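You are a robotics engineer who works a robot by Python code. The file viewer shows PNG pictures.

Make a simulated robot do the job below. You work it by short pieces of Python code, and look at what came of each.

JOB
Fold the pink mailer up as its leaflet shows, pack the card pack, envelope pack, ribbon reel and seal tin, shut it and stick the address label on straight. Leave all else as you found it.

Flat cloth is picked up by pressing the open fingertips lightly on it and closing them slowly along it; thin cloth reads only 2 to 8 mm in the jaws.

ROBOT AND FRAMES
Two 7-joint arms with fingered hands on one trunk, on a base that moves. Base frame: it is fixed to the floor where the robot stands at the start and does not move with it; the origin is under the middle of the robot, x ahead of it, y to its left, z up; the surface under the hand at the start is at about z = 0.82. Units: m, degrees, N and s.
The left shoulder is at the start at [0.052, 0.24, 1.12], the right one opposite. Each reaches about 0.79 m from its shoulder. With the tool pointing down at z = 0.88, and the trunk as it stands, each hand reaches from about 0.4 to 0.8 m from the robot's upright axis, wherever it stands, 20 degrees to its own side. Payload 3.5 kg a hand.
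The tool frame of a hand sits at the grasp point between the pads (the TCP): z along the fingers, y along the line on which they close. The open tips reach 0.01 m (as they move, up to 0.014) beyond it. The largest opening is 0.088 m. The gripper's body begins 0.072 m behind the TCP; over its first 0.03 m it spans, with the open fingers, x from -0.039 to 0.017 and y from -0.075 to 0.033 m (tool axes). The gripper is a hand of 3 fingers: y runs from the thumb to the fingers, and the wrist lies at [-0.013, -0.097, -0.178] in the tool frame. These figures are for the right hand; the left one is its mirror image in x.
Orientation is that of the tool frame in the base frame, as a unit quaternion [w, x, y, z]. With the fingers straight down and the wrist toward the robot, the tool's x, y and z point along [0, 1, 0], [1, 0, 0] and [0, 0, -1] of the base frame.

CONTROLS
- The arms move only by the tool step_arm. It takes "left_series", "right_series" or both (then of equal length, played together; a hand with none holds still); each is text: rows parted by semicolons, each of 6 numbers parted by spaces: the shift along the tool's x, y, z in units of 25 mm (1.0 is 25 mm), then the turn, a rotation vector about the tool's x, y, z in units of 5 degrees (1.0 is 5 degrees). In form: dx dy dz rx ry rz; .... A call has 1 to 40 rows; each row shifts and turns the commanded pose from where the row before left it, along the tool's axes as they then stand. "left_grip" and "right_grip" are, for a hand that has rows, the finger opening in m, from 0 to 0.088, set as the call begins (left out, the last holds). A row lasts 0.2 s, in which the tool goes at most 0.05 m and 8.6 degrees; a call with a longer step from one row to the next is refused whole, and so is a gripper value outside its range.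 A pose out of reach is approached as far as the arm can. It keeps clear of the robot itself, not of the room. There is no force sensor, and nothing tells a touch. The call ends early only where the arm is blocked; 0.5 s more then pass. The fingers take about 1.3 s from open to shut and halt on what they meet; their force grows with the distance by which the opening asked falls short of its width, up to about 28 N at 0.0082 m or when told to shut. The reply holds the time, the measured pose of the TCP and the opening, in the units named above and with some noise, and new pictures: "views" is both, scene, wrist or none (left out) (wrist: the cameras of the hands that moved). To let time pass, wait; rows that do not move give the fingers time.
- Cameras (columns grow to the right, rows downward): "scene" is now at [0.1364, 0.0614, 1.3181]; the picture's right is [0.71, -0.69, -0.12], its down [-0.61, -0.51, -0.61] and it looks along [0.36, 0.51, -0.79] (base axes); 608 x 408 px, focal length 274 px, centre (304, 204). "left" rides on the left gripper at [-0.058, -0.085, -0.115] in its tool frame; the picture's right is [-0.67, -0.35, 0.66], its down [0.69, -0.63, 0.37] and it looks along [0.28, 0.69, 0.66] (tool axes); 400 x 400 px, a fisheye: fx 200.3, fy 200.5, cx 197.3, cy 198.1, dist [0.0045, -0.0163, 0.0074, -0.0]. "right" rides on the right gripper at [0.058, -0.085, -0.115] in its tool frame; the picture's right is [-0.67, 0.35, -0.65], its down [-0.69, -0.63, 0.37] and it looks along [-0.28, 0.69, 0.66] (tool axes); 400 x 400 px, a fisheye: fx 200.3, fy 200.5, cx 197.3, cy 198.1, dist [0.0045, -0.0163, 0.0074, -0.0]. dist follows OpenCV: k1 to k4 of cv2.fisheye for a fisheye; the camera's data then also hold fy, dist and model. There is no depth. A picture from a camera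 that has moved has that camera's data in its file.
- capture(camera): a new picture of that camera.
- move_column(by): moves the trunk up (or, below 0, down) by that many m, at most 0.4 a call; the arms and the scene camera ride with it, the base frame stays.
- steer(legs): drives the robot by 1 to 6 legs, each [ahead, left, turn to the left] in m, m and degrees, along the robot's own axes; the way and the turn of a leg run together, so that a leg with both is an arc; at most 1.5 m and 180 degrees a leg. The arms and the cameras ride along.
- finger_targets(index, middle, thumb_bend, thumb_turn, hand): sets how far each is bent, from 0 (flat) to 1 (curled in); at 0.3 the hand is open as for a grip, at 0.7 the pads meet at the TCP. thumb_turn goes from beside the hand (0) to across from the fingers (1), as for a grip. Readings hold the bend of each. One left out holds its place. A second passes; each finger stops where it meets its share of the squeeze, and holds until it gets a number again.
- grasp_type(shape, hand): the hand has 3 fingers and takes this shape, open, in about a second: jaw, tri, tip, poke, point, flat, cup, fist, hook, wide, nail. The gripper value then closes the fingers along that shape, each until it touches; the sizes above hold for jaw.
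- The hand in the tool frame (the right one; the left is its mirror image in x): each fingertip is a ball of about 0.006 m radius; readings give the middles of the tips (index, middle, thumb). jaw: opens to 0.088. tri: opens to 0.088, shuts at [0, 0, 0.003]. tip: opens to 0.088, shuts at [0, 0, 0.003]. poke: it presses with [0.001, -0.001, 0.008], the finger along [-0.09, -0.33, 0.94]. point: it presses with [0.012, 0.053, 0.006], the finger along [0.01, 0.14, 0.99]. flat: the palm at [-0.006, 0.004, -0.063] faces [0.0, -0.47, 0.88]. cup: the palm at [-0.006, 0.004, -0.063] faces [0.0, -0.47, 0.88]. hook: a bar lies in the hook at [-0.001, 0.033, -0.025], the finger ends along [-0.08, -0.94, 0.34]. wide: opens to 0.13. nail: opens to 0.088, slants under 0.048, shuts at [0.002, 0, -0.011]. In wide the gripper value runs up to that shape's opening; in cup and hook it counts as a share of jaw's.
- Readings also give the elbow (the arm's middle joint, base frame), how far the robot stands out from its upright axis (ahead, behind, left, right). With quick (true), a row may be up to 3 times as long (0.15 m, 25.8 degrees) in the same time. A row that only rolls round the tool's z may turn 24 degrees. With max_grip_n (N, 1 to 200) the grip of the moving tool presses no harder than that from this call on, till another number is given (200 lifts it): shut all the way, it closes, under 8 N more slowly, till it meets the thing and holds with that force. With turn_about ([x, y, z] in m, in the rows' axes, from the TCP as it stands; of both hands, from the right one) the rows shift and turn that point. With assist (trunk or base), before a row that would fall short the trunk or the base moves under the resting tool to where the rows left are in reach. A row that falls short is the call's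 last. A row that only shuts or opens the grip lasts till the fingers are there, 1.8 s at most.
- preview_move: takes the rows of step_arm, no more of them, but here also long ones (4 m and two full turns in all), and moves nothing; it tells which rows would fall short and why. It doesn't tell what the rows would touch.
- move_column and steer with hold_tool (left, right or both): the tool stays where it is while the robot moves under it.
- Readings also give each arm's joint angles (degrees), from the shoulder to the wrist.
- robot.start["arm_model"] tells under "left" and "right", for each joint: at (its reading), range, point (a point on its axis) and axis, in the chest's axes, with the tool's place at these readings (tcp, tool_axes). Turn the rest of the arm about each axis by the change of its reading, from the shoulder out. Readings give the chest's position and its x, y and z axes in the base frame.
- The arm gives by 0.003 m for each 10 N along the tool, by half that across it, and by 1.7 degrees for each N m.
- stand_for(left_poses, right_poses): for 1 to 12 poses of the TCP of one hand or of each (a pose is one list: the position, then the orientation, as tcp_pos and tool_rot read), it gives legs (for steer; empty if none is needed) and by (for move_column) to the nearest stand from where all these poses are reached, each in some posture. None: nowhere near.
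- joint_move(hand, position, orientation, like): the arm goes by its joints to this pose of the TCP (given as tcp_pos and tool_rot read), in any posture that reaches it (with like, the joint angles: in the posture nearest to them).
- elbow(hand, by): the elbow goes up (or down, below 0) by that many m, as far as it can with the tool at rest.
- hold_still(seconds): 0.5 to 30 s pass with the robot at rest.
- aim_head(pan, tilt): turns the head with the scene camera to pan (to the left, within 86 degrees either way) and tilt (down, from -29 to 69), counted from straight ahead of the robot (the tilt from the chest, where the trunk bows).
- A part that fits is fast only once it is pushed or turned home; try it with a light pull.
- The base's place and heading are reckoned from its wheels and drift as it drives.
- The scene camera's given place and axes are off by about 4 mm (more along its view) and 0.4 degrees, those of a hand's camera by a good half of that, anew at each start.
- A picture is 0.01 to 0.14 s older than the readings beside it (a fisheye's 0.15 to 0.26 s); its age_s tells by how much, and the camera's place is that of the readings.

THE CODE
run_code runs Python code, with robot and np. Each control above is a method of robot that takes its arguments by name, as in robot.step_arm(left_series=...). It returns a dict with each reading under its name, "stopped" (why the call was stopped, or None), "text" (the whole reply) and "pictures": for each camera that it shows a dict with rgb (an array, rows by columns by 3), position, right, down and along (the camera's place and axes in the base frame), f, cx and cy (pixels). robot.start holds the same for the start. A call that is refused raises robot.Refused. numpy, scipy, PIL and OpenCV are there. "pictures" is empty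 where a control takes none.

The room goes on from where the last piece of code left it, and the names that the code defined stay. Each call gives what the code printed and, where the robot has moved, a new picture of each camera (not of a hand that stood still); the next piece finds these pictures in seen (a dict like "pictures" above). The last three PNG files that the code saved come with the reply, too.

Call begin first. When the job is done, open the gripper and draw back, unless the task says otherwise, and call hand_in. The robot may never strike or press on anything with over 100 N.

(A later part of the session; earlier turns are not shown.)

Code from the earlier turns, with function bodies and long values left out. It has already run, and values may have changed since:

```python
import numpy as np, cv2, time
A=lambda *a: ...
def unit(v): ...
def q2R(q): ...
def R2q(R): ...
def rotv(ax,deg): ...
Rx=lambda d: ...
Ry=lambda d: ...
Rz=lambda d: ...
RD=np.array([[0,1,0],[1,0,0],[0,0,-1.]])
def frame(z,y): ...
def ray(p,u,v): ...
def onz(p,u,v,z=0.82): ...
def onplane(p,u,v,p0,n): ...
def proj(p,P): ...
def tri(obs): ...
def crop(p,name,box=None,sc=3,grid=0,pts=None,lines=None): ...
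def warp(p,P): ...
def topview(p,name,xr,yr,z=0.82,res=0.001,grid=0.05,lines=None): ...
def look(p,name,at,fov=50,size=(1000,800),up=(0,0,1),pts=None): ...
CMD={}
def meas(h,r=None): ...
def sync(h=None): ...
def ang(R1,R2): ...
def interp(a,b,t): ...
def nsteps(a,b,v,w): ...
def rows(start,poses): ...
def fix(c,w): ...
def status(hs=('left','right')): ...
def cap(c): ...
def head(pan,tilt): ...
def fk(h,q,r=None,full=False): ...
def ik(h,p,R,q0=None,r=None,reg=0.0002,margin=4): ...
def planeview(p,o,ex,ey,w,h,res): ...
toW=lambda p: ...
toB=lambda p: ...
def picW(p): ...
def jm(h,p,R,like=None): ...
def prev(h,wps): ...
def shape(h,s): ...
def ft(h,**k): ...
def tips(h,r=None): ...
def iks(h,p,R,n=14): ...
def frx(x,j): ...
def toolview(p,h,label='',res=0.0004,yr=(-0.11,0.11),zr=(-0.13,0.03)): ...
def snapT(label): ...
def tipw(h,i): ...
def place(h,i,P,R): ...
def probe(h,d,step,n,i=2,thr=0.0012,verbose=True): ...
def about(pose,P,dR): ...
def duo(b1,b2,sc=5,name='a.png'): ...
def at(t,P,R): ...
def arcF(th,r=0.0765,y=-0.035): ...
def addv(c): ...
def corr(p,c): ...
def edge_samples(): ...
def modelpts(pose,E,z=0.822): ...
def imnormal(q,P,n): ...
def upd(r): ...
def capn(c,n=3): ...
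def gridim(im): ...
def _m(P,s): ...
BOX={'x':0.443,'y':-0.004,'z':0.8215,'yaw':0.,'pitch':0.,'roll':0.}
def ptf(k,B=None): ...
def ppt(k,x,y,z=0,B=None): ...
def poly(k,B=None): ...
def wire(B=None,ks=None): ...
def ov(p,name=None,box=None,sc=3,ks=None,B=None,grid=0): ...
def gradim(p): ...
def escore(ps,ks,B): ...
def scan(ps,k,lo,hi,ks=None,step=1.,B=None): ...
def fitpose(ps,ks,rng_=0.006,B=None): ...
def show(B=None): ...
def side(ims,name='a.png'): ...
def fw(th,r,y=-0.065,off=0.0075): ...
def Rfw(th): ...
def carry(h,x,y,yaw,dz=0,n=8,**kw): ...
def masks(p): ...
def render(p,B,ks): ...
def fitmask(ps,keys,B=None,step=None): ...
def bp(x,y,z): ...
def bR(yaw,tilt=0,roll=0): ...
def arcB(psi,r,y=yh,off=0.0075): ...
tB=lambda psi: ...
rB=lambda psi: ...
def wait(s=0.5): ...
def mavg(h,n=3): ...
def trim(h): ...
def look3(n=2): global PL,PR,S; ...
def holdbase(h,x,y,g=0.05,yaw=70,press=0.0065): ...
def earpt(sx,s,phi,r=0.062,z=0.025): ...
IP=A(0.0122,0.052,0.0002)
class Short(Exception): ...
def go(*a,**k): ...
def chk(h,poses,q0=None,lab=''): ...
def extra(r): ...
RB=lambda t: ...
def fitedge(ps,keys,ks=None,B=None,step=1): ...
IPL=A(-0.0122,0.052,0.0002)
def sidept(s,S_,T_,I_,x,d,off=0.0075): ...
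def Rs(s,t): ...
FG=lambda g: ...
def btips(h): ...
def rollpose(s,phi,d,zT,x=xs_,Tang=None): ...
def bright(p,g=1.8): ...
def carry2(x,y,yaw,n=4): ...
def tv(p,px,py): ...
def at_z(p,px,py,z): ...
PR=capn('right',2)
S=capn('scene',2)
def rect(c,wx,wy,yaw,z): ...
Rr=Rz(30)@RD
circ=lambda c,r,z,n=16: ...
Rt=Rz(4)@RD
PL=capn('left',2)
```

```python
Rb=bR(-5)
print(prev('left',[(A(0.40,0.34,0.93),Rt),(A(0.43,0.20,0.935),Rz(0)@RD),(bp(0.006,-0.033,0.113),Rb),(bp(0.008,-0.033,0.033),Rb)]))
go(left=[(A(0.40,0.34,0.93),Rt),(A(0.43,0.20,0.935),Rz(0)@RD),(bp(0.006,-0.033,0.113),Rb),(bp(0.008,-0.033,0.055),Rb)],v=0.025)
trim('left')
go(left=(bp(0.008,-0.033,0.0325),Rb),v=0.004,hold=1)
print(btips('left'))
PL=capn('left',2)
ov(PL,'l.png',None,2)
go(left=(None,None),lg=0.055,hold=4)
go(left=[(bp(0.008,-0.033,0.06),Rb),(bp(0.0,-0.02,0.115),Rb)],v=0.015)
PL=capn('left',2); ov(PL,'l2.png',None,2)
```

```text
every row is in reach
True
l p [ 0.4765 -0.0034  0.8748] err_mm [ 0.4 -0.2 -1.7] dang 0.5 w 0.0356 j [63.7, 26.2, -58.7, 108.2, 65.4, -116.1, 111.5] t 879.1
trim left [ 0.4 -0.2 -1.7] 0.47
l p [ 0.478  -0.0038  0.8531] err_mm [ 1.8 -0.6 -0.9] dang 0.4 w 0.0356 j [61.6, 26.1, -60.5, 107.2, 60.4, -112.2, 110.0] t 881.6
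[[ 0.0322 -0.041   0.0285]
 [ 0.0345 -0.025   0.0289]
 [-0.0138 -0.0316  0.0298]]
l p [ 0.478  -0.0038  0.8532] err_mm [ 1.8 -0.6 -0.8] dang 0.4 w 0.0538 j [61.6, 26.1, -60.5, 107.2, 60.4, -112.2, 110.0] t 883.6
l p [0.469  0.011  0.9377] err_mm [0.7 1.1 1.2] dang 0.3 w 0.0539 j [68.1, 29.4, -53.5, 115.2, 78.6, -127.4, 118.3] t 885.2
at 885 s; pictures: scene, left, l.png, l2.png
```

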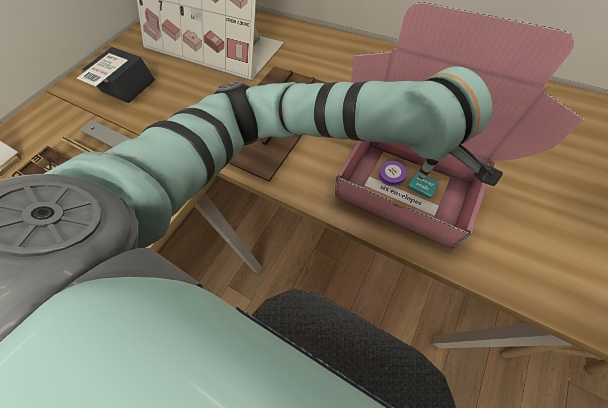

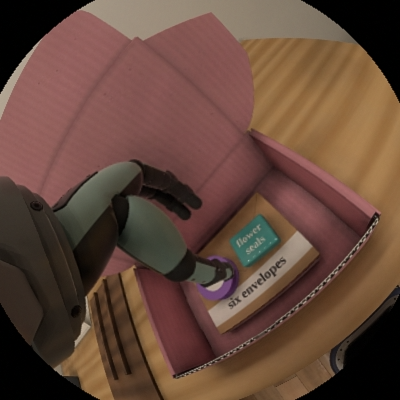

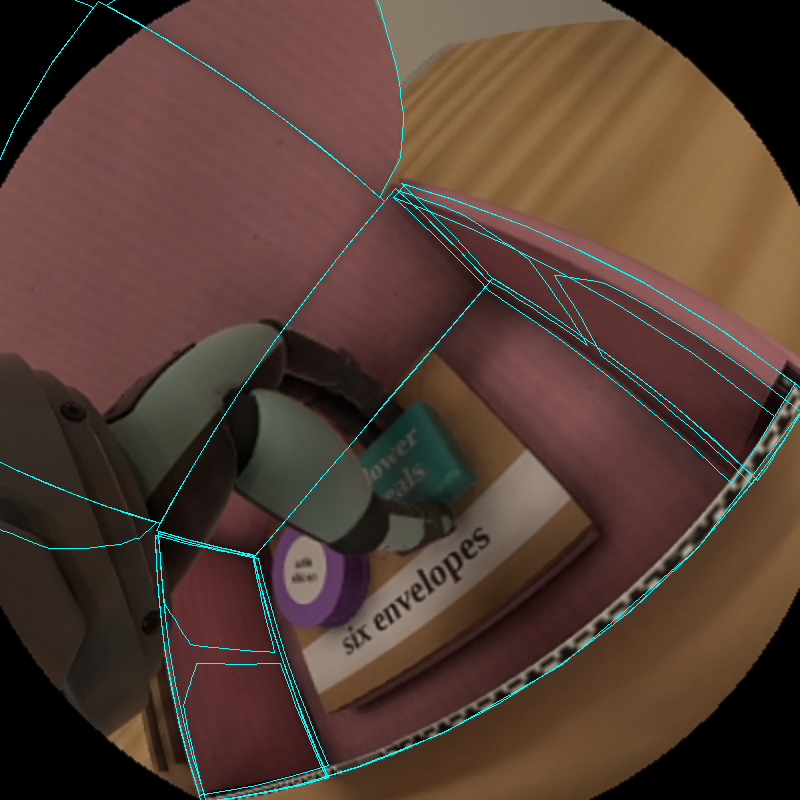

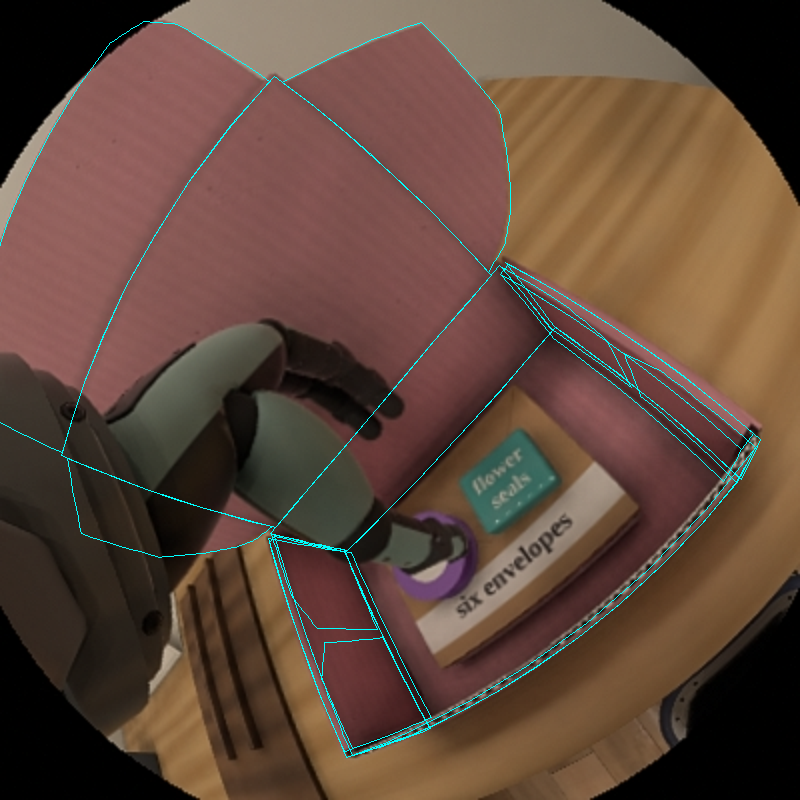

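```python
go(left=[(A(0.44,0.10,0.96),Rz(-10)@RD),(A(0.42,0.30,0.98),Rz(-40)@RD)],lg=0.04,v=0.03,max_grip_n=200)
head(0,40)
look3()
ov(S,'s.png',(150,30,470,330),3)
for k in ['lid','tuck','DL','DR']:
    print(k,[np.round(ppt(k,*v,BOX),4) for v in [(0,0,0),(0.05,0,0),(0,0.05,0),(0,0,0.01)]])
```

```text
l p [0.4202 0.3025 0.9786] err_mm [ 0.2  2.5 -1.4] dang 0.4 w 0.0396 j [18.9, 70.2, 5.1, 125.0, 109.0, -90.7, 26.4] t 888.1
lid [array([0.5454, 0.0287, 0.742 ]), array([0.5472, 0.0287, 0.792 ]), array([0.5461, 0.0787, 0.742 ]), array([0.5354, 0.0289, 0.7424])]
tuck [array([0.553 , 0.0286, 0.7419]), array([0.5536, 0.0286, 0.7919]), array([0.5538, 0.0786, 0.7419]), array([0.543 , 0.0287, 0.742 ])]
DL [array([0.5454, 0.0287, 0.742 ]), array([0.5472, 0.0287, 0.792 ]), array([0.5461, 0.0787, 0.742 ]), array([0.5354, 0.0289, 0.7424])]
DR [array([0.5454, 0.0287, 0.742 ]), array([0.5472, 0.0287, 0.792 ]), array([0.5461, 0.0787, 0.742 ]), array([0.5354, 0.0289, 0.7424])]
at 889 s; pictures: scene, left, s.png
```

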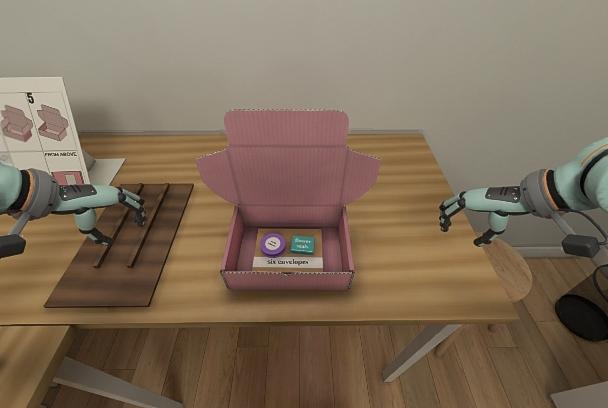

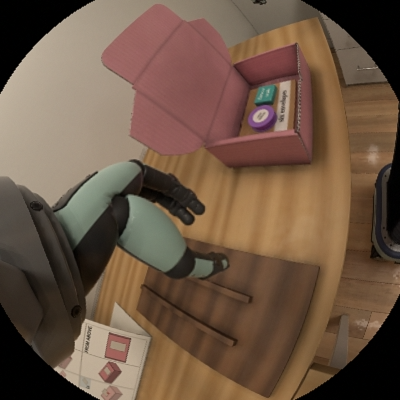

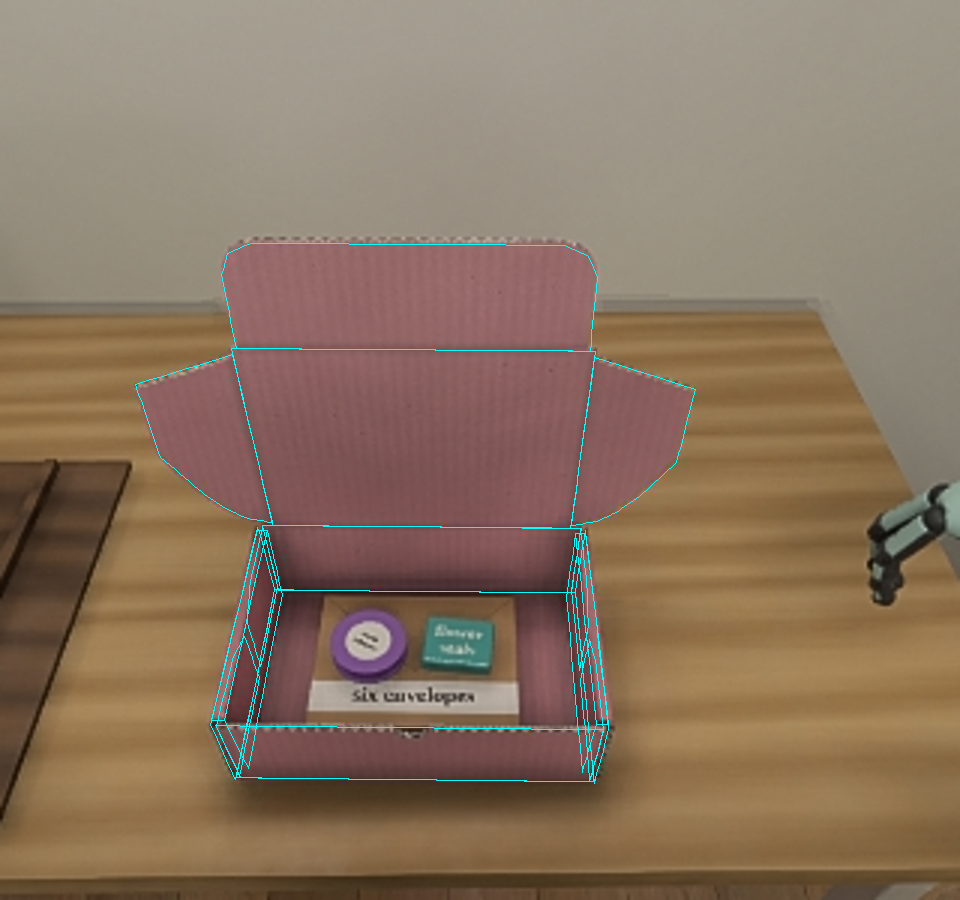

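```python
print(fitedge([S,PL,PR],['x','y','yaw','B','lid','tuck','DL','DR']))
print(poly('lid',BOX)); print(poly('DL',BOX)); print(poly('tuck',BOX))
HX=0.1545
def lp(s,y,d=0,B=None): return ppt('lid',HX+s,y,d,B or BOX)
def flapP(sg,th,l=0.055,s=0.085,off=0.007,B=None):
    t=np.radians(th)
    return lp(s,sg*(0.110+l*np.cos(t)+off*np.sin(t)), l*np.sin(t)-off*np.cos(t),B)
print([flapP(1,t) for t in (0,45,90,125)])
def Rpush(sg,down=20,fwd=0): return Rz(BOX['yaw']+sg*fwd)@Rx(-sg*(90-down))@RD
print(Rpush(1))
for dn in (20,40):
    chk('left',[at(IPL,flapP(1,t),Rpush(1,dn)) for t in (0,45,90,125)],lab='L%d'%dn)
    chk('right',[at(IP,flapP(-1,t),Rpush(-1,dn)) for t in (0,45,90,125)],lab='R%d'%dn)
def holdpose(sg,y,roll=20,s=0.183,up=0):
    R=Rz(BOX['yaw'])@Rx(-sg*roll)@RD
    return at(A(0,0,0.003),lp(s+up,y,0),R)
chk('right',[holdpose(-1,0.03,20,up=0.06),holdpose(-1,0.03,20)],lab='holdR')
chk('left',[holdpose(1,-0.03,20,up=0.06),holdpose(1,-0.03,20)],lab='holdL')
print(robot.start['arm_model']['left'])
```

```text
{'x': 0.4707, 'y': 0.0295, 'yaw': -0.4, 'B': 86.4, 'lid': 1.9, 'tuck': 1.4, 'DL': -0.3, 'DR': -0.3}
[[ 0.5541 -0.081   0.8961]
 [ 0.5587 -0.0811  1.0503]
 [ 0.5601  0.1389  1.0503]
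 [ 0.5556  0.139   0.8961]]
[[0.5557 0.139  0.8989]
 [0.556  0.158  0.9038]
 [0.5565 0.172  0.9148]
 [0.5572 0.1859 0.9318]
 [0.5583 0.2046 0.9618]
 [0.56   0.2046 1.0228]
 [0.56   0.1389 1.0458]]
[[ 0.5587 -0.0781  1.0503]
 [ 0.5589 -0.0761  1.0998]
 [ 0.559  -0.0701  1.1128]
 [ 0.5591 -0.0561  1.119 ]
 [ 0.5602  0.1139  1.119 ]
 [ 0.5603  0.1279  1.1128]
 [ 0.5603  0.1339  1.0998]
 [ 0.5601  0.1359  1.0503]]
[array([0.5654, 0.1939, 0.9811]), array([0.5244, 0.183 , 0.9823]), array([0.5031, 0.1463, 0.9829]), array([0.5089, 0.1134, 0.9828])]
[[ 0.0022  1.     -0.0061]
 [ 0.342  -0.0065 -0.9397]
 [-0.9397  0.     -0.342 ]]
L20 [ 21.  47.  -5. 106. 107. -53.  50.] err 0.0000 wrist [0.42 0.37 1.02]
L20 [ 14.  47.  -3. 116. 102. -51.  55.] err 0.0000 wrist [0.38 0.36 1.02]
L20 [ 13.  46.  -6. 123.  91. -49.  64.] err 0.0000 wrist [0.36 0.32 1.02]
L20 [ 17.  41. -10. 123.  83. -51.  70.] err 0.0000 wrist [0.36 0.29 1.02]
R20 [ 36.  67. -37. 112.  97. -18.  57.] err 0.0000 wrist [ 0.41 -0.31  1.02]
R20 [ 26.  65. -29. 121.  79. -23.  74.] err 0.0000 wrist [ 0.37 -0.3   1.02]
R20 [ 23.  55. -26. 126.  65. -34.  88.] err 0.0000 wrist [ 0.35 -0.26  1.02]
R20 [ 26.  47. -27. 125.  59. -40.  93.] err 0.0000 wrist [ 0.36 -0.23  1.02]
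L40 [ 27.  55.  -9. 112.  93. -62.  65.] err 0.0000 wrist [0.42 0.35 1.08]
L40 [ 21.  57.  -7. 122.  89. -62.  71.] err 0.0000 wrist [0.38 0.34 1.08]
L40 [ 22.  54. -10. 128.  81. -65.  81.] err 0.0000 wrist [0.36 0.3  1.08]
L40 [ 27.  49. -15. 128.  75. -69.  87.] err 0.0000 wrist [0.36 0.27 1.08]
R40 [ 42.  67. -35. 117.  78. -43.  83.] err 0.0000 wrist [ 0.41 -0.29  1.08]
R40 [ 36.  69. -32. 126.  71. -46.  92.] err 0.0000 wrist [ 0.37 -0.28  1.08]
R40 [ 37.  63. -33. 131.  63. -55. 103.] err 0.0000 wrist [ 0.35 -0.24  1.08]
R40 [ 42.  56. -36. 130.  60. -61. 108.] err 0.0000 wrist [ 0.36 -0.21  1.08]
holdR [102.  34. -56.  86.  95. -98. 110.] err 0.0000 wrist [ 0.46 -0.01  1.3 ]
holdR [ 95.  33. -58.  91.  87. -94. 112.] err 0.0000 wrist [ 0.46 -0.01  1.24]
holdL [  88.   32.  -36.   92.   93. -115.  108.] err 0.0000 wrist [0.47 0.07 1.3 ]
holdL [  80.   32.  -38.   97.   85. -111.  107.] err 0.0000 wrist [0.46 0.07 1.24]
{'at': [-29.08, 76.52, 68.36, 132.48, 120.7, -101.13, 56.41], 'range': [[-66.0, 170.0], [-23.0, 147.0], [-147.0, 147.0], [2.0, 144.0], [-164.0, 164.0], [-164.0, 164.0], [-172.0, 172.0]], 'point': [[0.0374, 0.171, 0.0012], [0.0277, 0.2377, 0.0037], [0.0053, 0.3238, -0.0117], [-0.0264, 0.5335, -0.0292], [0.0453, 0.5208, 0.0332], [0.1796, 0.4384, 0.1471], [0.2198, 0.4385, 0.1096]], 'axis': [[0.0009, -0.9548, -0.2972], [0.8748, 0.1447, -0.4623], [0.2479, -0.9537, 0.1705], [0.6597, 0.0373, -0.7506], [-0.6907, 0.4239, -0.5859], [-0.8578, -0.4782, -0.1886], [-0.7319, -0.0019, 0.6815]], 'slides': [False, False, False, False, False, False, False], 'tcp': [0.306, 0.4262, -0.0111], 'tool_axes': [[0.0003, 1.0, 0.0031], [0.9847, -0.0009, 0.1744], [0.1744, 0.003, -0.9847]]}
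at 889 s; pictures: none, as the robot has not moved
```

```python
ov(PL,'l.png',(80,0,330,190),4)
ov(PR,'r.png',None,3)
```

```text
at 889 s; pictures: l.png, r.png
```

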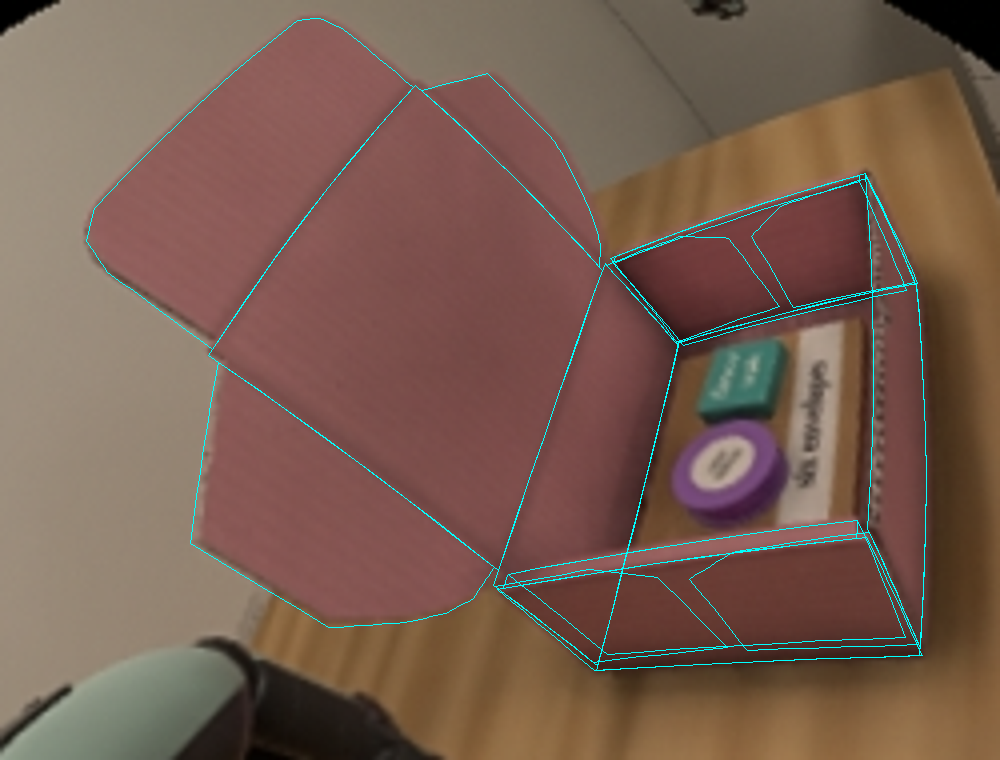

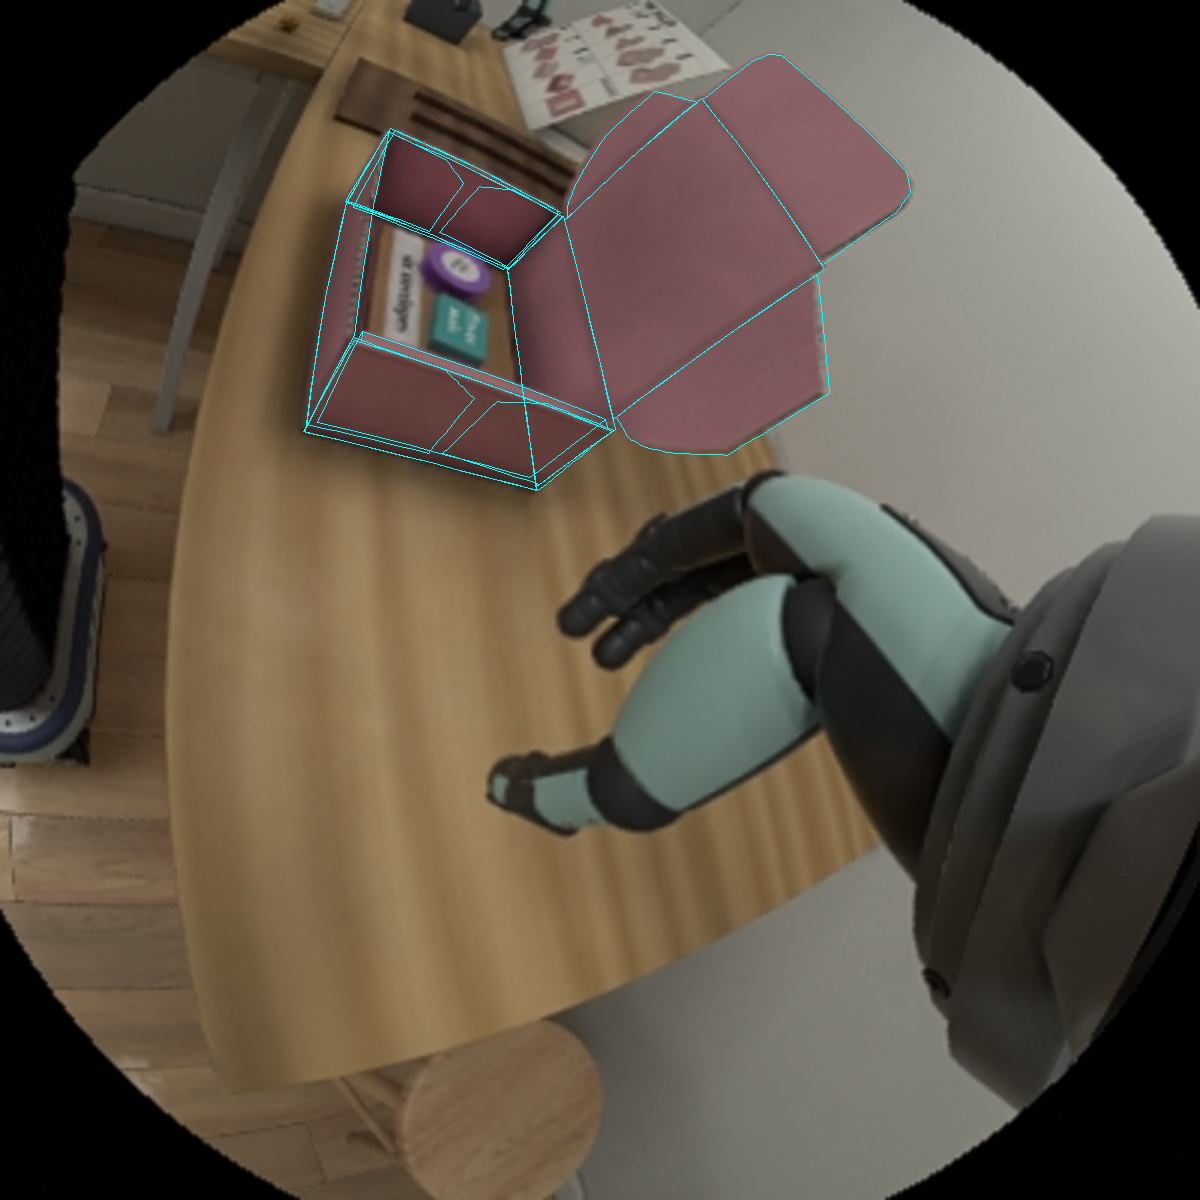

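```python
hp=holdpose(-1,0.04,20,up=0.06)
wr=[(A(0.42,-0.25,1.08),Rz(35)@RD),(A(0.47,-0.12,1.16),Rz(15)@Rx(15)@RD),hp]
print(prev('right',wr+[holdpose(-1,0.04,20)]))
shape('left','point')
RpL=Rpush(1,30)
wl=[at(IPL,A(0.56,0.27,0.98),RpL),at(IPL,flapP(1,0,l=0.09,off=0.02),RpL),at(IPL,flapP(1,0,off=0.018),RpL)]
print(prev('left',wl+[at(IPL,flapP(1,t),RpL) for t in (0,45,90,125)]))
go(right=wr,rg=0.035,v=0.03)
go(left=wl[:2],v=0.02)
trim('left'); trim('right')
look3()
print(tips('left'),tips('right'))
ov(PR,'r.png',None,2.5)
```

```text
every row is in reach
True
every row is in reach
True
r p [0.5609 0.0696 1.1395] err_mm [-1.4  1.7 -2.6] dang 0.2 w 0.0342 j [104.6, 33.6, -59.6, 85.3, 95.8, -95.5, 110.6] t 895.2
l p [0.5276 0.2345 0.9704] err_mm [ 1.  -0.9  0.1] dang 0.2 w 0.0806 j [23.9, 48.8, -0.5, 103.4, 105.3, -64.4, 52.8] t 899.2
trim left [ 1.  -0.9  0.1] 0.18
trim right [-0.8  2.  -2.2] 0.31
[[0.5778 0.2307 0.9796]
 [0.5212 0.2824 0.9876]
 [0.5523 0.2473 0.9942]] [[0.5867 0.0723 1.141 ]
 [0.5864 0.059  1.135 ]
 [0.5387 0.0679 1.139 ]]
at 900 s; pictures: scene, right, left, r.png
```

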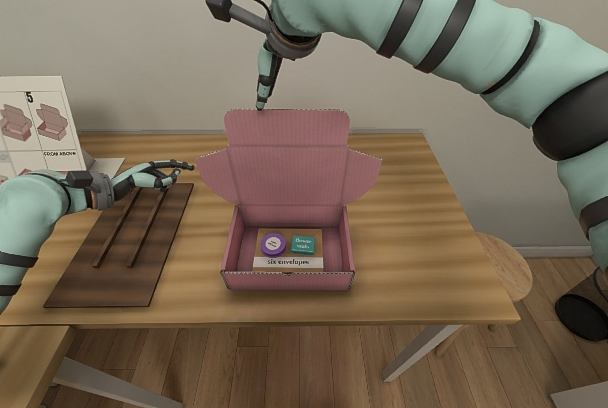

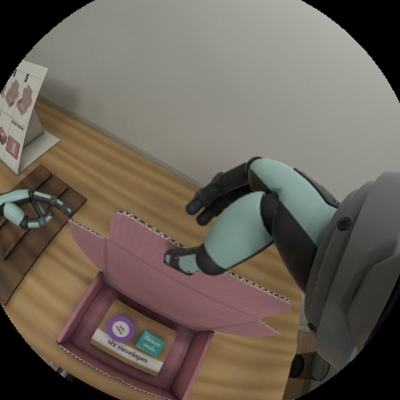

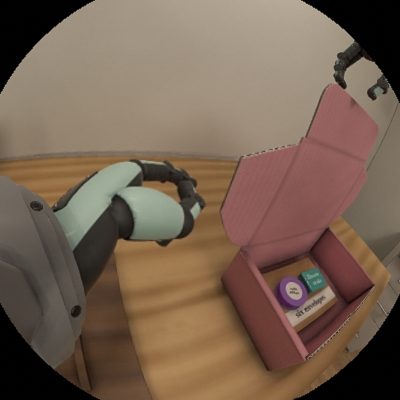

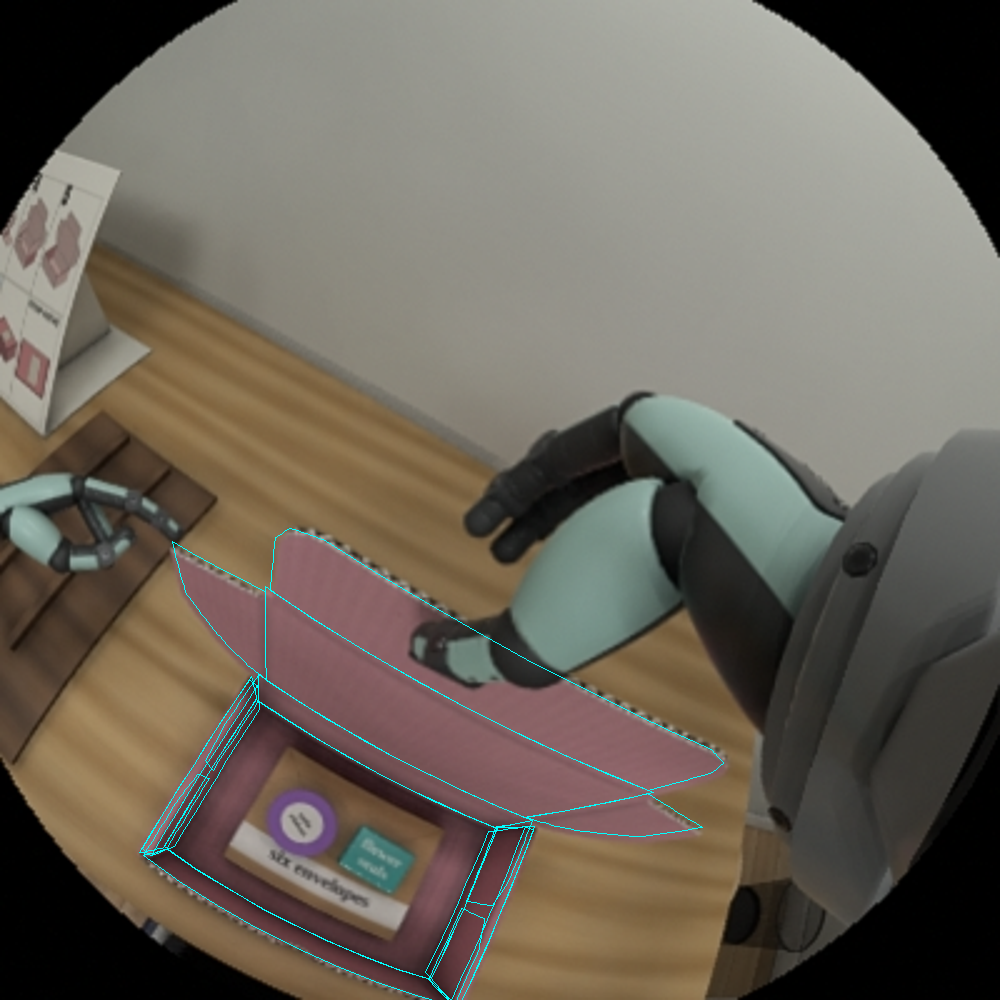

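```python
go(right=holdpose(-1,0.04,20),v=0.012)
go(right=(None,None),rg=0.0,hold=5)
print(tips('right'))
go(left=at(IPL,flapP(1,0,l=0.057,off=0.016),RpL),v=0.01)
go(left=[at(IPL,flapP(1,t,l=0.057),RpL) for t in range(0,61,10)],v=0.01)
look3()
BOX['DL']=60
ov(S,'s.png',(150,30,470,330),3); ov(PR,'r.png',None,2.5)
```

```text
r p [0.5605 0.0668 1.0814] err_mm [-0.  -1.1 -0.7] dang 0.2 w 0.0342 j [98.0, 33.9, -61.8, 90.4, 88.1, -91.0, 112.5] t 902.3
r p [0.5606 0.0669 1.081 ] err_mm [ 0.1 -1.  -1.1] dang 0.1 w 0.0 j [98.0, 33.9, -61.9, 90.5, 88.0, -90.9, 112.5] t 905.1
[[0.5637 0.0722 1.0795]
 [0.5634 0.0587 1.0746]
 [0.5534 0.0676 1.0787]]
l p [0.521  0.2033 0.9694] err_mm [-1.5  0.9 -1. ] dang 0.1 w 0.0806 j [24.5, 47.6, -3.6, 107.8, 98.9, -61.9, 58.3] t 906.3
l p [0.4604 0.1821 0.9726] err_mm [-0.1  1.7  0.4] dang 0.3 w 0.0806 j [14.9, 48.5, -1.6, 122.7, 92.0, -60.1, 66.9] t 909.4
at 909 s; pictures: scene, right, left, s.png, r.png
```

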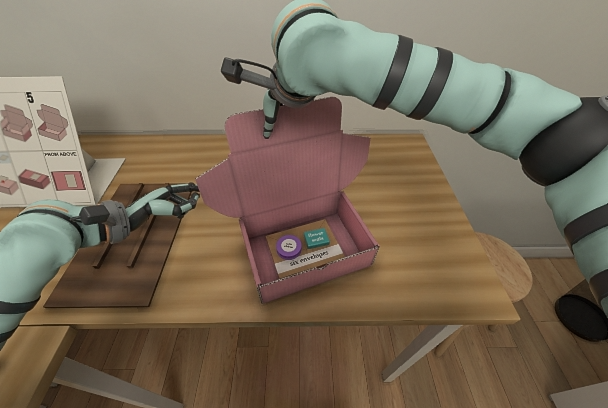

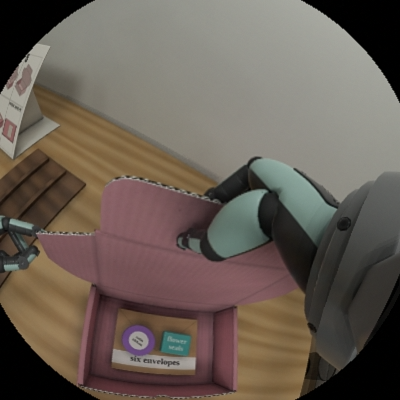

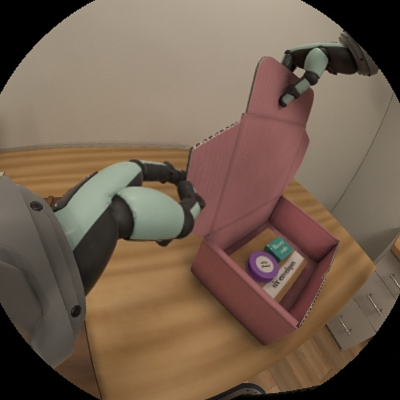

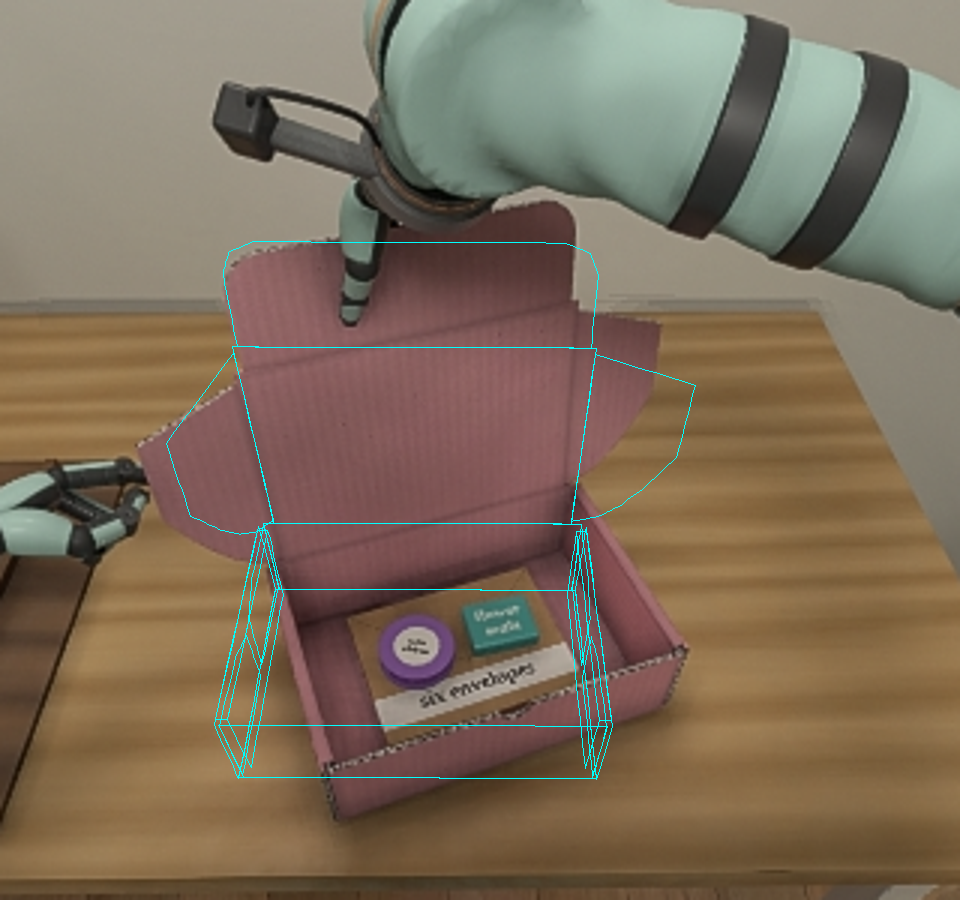

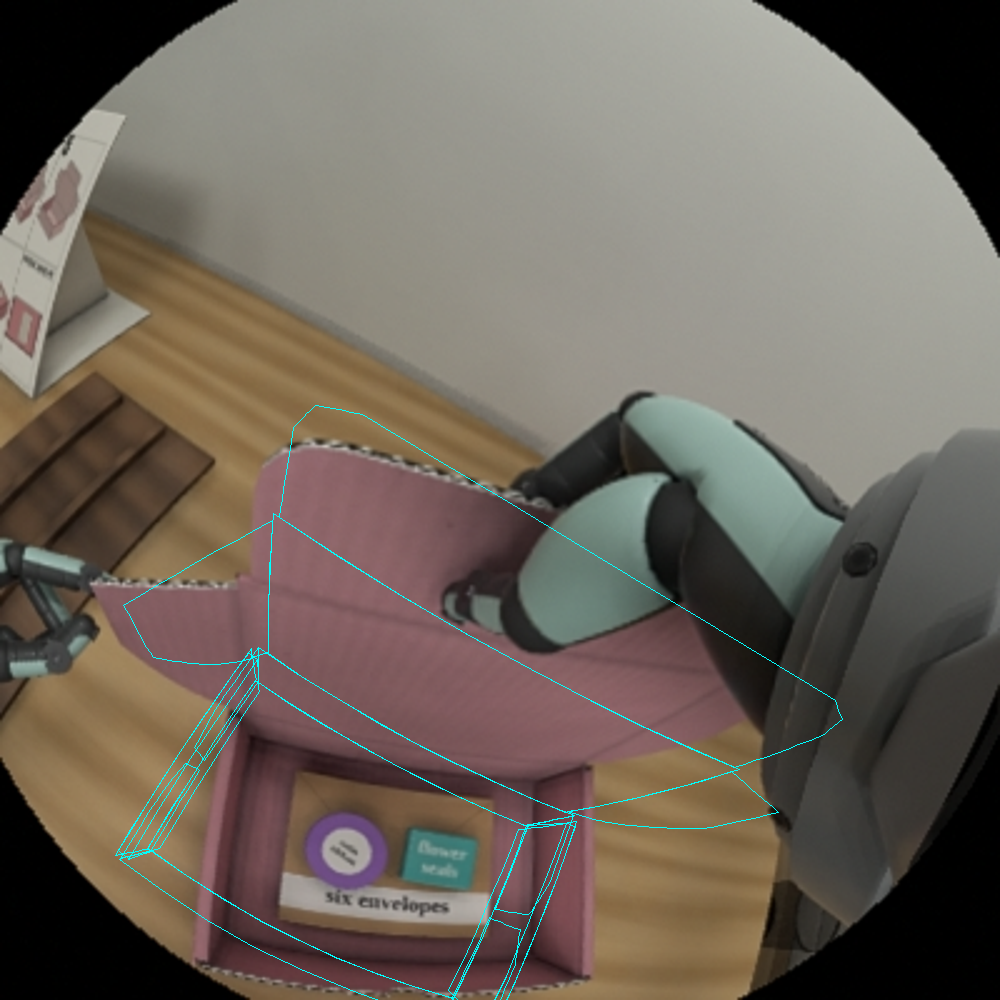

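```python
Bfit=dict(BOX); Bfit.update(x=0.475,y=-0.005,yaw=22,DL=15)
print(fitmask([S,PL,PR],['x','y','yaw','lid','DL'],Bfit))
print(fitedge([S,PL,PR],['x','y','yaw','lid','tuck','DL'],B=Bfit))
p,R=CMD['left']
go(left=[(p+A(0.02,0.03,0),R),(p+A(0.02,0.10,0.01),R)],v=0.012)
look3()
BOX.update(Bfit); BOX['DL']=0
print(fitmask([S,PL,PR],['x','y','yaw','lid','DL']))
print(fitedge([S,PL,PR],['x','y','yaw','lid','tuck','DL']))
print(tips('right'))
ov(S,'s.png',(150,30,470,330),3)
```

```text
{'x': 0.4786, 'y': -0.0042, 'yaw': 20.0, 'lid': -1.4, 'DL': 9.7}
{'x': 0.4791, 'y': -0.0029, 'yaw': 19.9, 'lid': -0.8, 'tuck': -0.9, 'DL': 9.1}
l p [0.4802 0.2807 0.9822] err_mm [-0.3  0.2  0. ] dang 0.2 w 0.0001 j [12.9, 54.4, 8.7, 108.6, 115.0, -65.9, 49.1] t 911.9
{'x': 0.4796, 'y': 0.0012, 'yaw': 17.7, 'lid': 0.3, 'DL': 3.5}
{'x': 0.4807, 'y': 0.002, 'yaw': 17.9, 'lid': 1.2, 'tuck': -3.3, 'DL': 1.6}
[[0.5624 0.0728 1.0788]
 [0.5665 0.0599 1.0727]
 [0.555  0.0672 1.0777]]
at 912 s; pictures: scene, left, s.png
```

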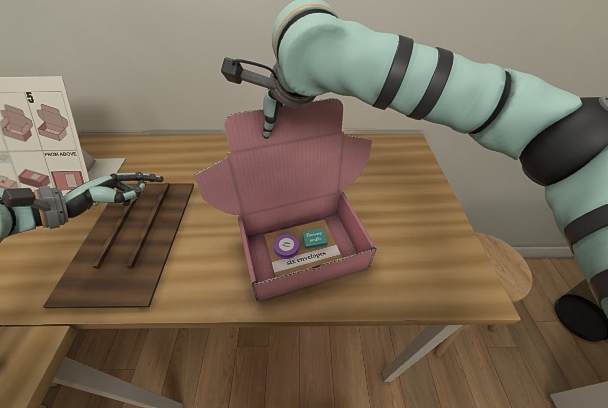

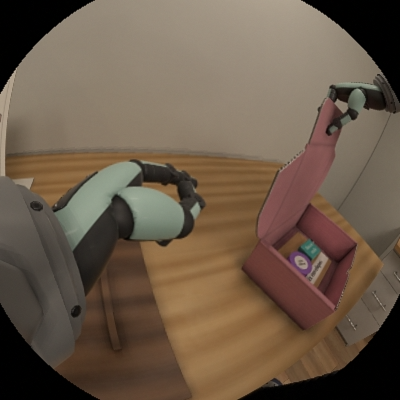

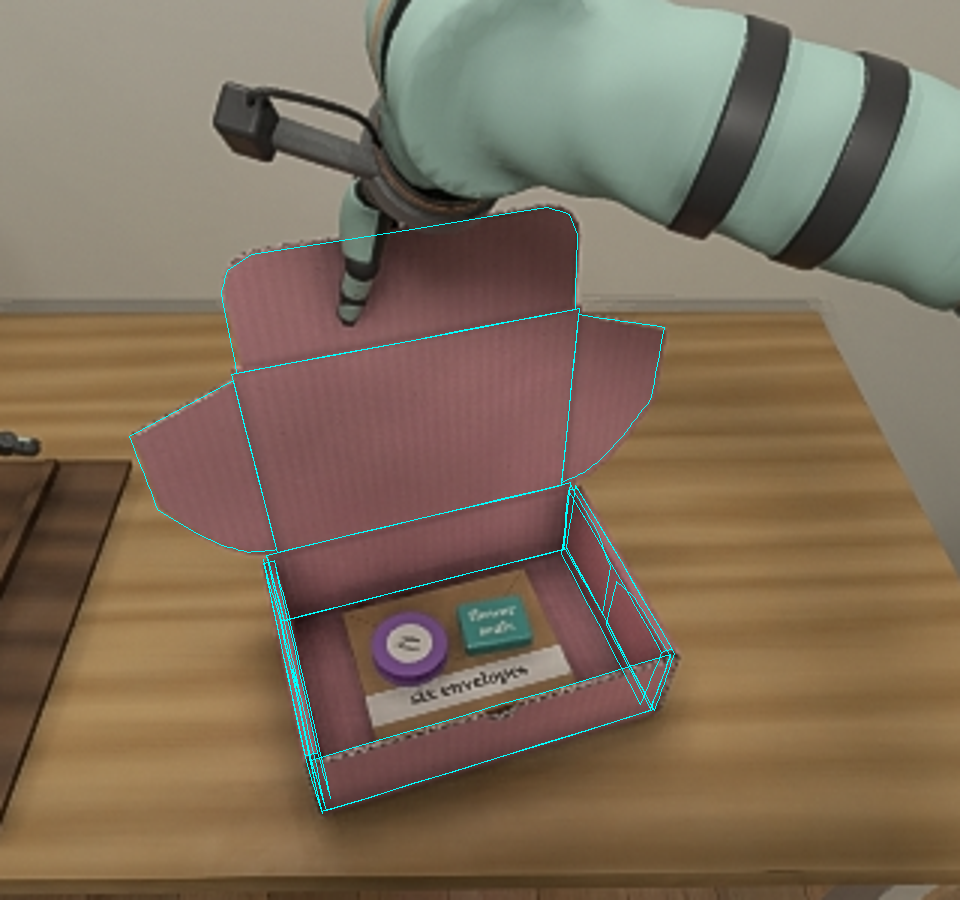

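```python
P=CMD['right'][0].copy()
w=[about(CMD['right'],P,Rz(-a)) for a in (10,20,30,36)]
print(prev('right',w))
go(right=w,w=3)
look3()
BOX.update(x=0.471,y=0.03,yaw=0)
print(fitmask([S,PL,PR],['x','y','yaw','lid','DL']))
ov(S,'s.png',(150,30,470,330),3)
```

```text
every row is in reach
True
r p [0.561  0.0671 1.0806] err_mm [ 0.5 -0.8 -1.5] dang 0.3 w 0.0 j [110.5, 26.0, -74.3, 84.2, 100.0, -114.4, 160.6] t 915.1
{'x': 0.4622, 'y': 0.0776, 'yaw': -28.4, 'lid': 2.8, 'DL': 3.8}
at 915 s; pictures: scene, right, s.png
```

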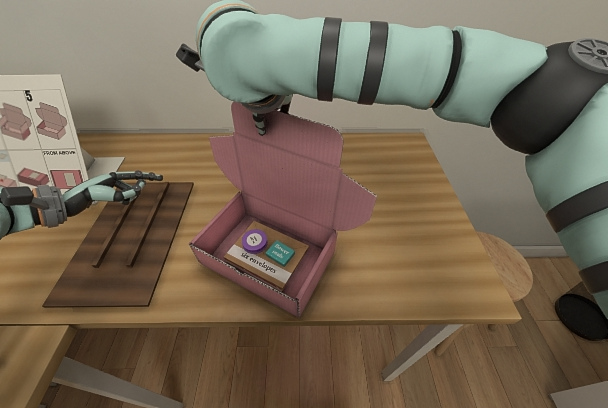

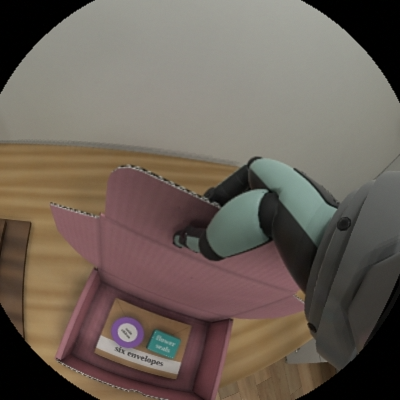

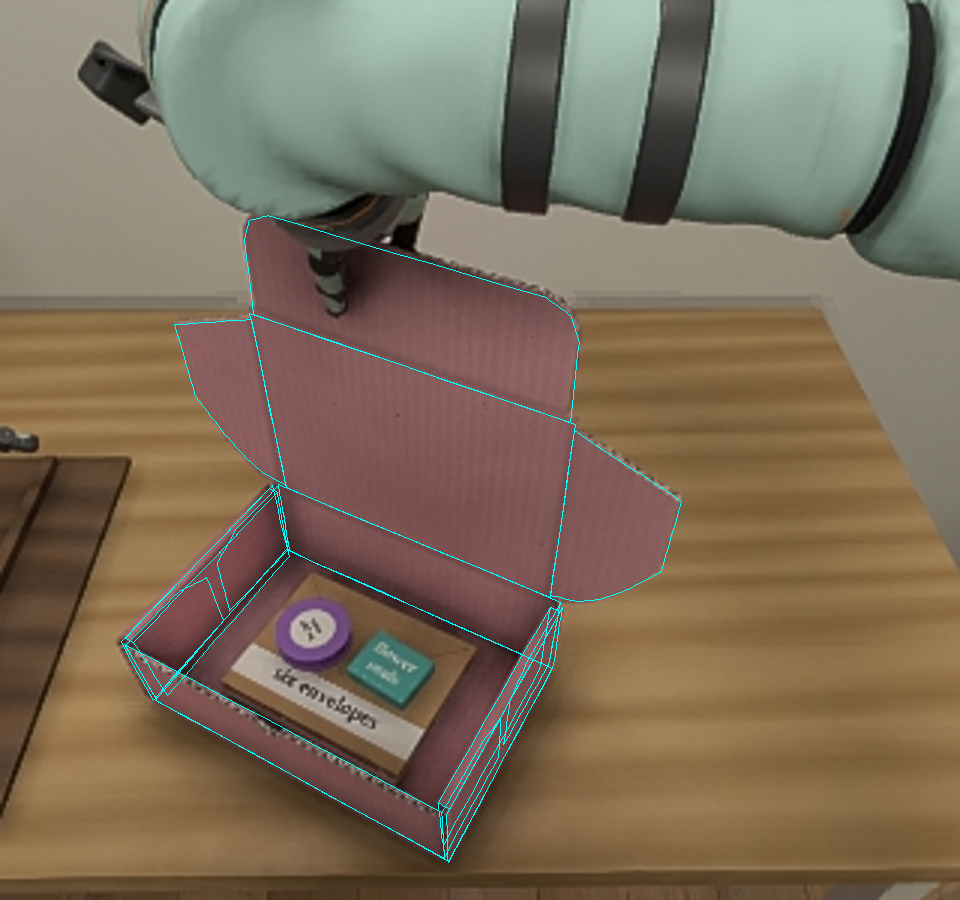

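```python
def setyaw_guess(yaw,P):
    c=A(BOX['x'],BOX['y'],0)-A(P[0],P[1],0); c=Rz(yaw-BOX['yaw'])@c
    BOX.update(x=P[0]+c[0],y=P[1]+c[1],yaw=yaw)
for k in range(5):
    d=-BOX['yaw']
    if abs(d)<1.5: break
    d=float(np.clip(d,-20,20))
    go(right=[about(CMD['right'],P,Rz(d/2)),about(CMD['right'],P,Rz(d))],w=3,quiet=True)
    look3(1); setyaw_guess(BOX['yaw']+d*0.6,P)
    print(d,fitmask([S,PL,PR],['x','y','yaw','lid']))
ov(S,'s.png',(150,30,470,330),3)
status()
```

```text
20.0 {'x': 0.465, 'y': 0.0778, 'yaw': -28.9, 'lid': 3.1}
20.0 {'x': 0.4566, 'y': 0.0684, 'yaw': -20.3, 'lid': 0.7}
20.0 {'x': 0.467, 'y': 0.0174, 'yaw': 7.3, 'lid': -0.2}
-7.321314372524036 {'x': 0.4709, 'y': 0.0123, 'yaw': 10.4, 'lid': 0.1}
-10.424035317326767 {'x': 0.4729, 'y': 0.0129, 'yaw': 10.1, 'lid': 0.8}
l p [0.4801 0.2805 0.9821] err_mm [-0.4  0.1 -0.1] dang 0.1 w 0.0001 j [13.0, 54.7, 8.9, 108.9, 115.0, -65.9, 49.4] t 923.2
r p [0.5611 0.067  1.0811] err_mm [ 0.6 -0.9 -1. ] dang 0.4 w 0.0 j [96.4, 34.2, -59.3, 89.5, 88.9, -88.1, 102.9] t 923.2
at 923 s; pictures: scene, right, s.png
```

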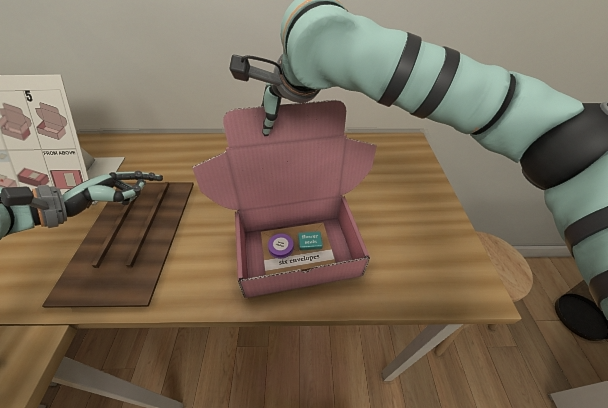

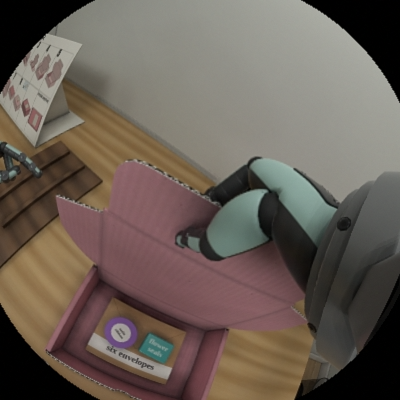

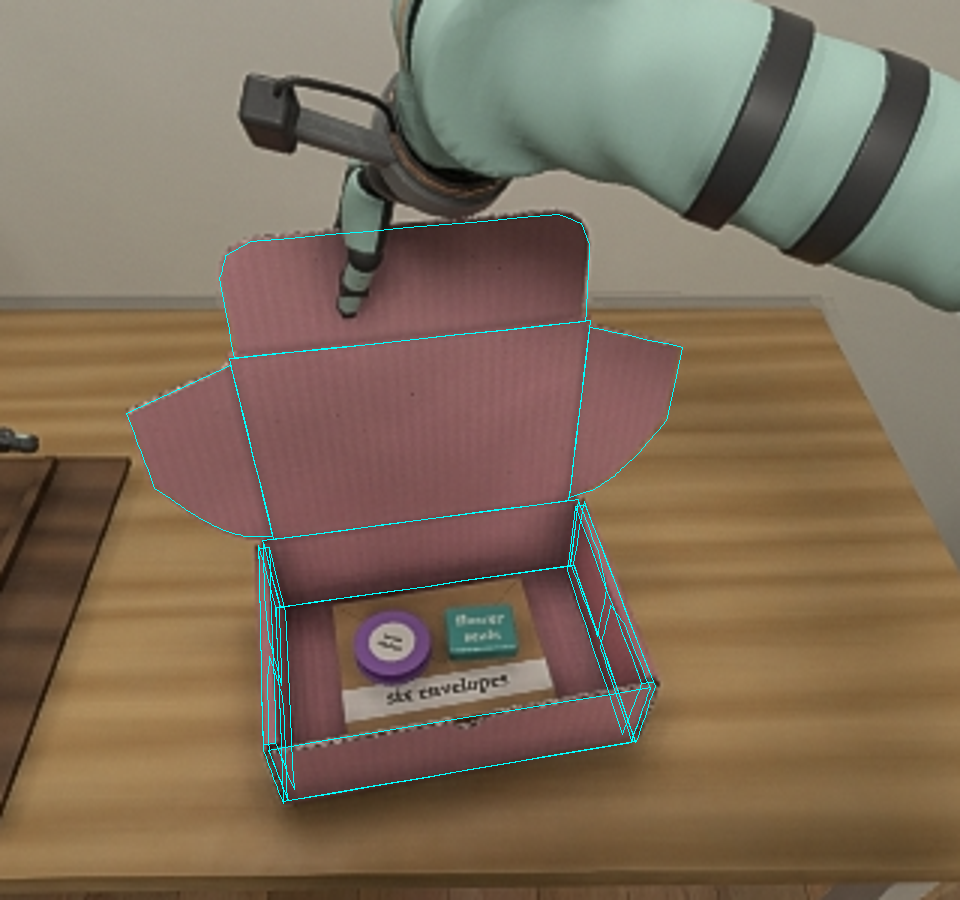

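```python
go(right=[about(CMD['right'],P,Rz(-7)),about(CMD['right'],P,Rz(-14))],w=2,quiet=True); wait(1)
look3(1); setyaw_guess(3,P)
print(fitmask([S,PL,PR],['x','y','yaw','lid']))
ov(S,'s.png',(150,30,470,330),3)
```

```text
{'x': 0.479, 'y': 0.012, 'yaw': 10.2, 'lid': 2.9}
at 926 s; pictures: scene, right, s.png
```

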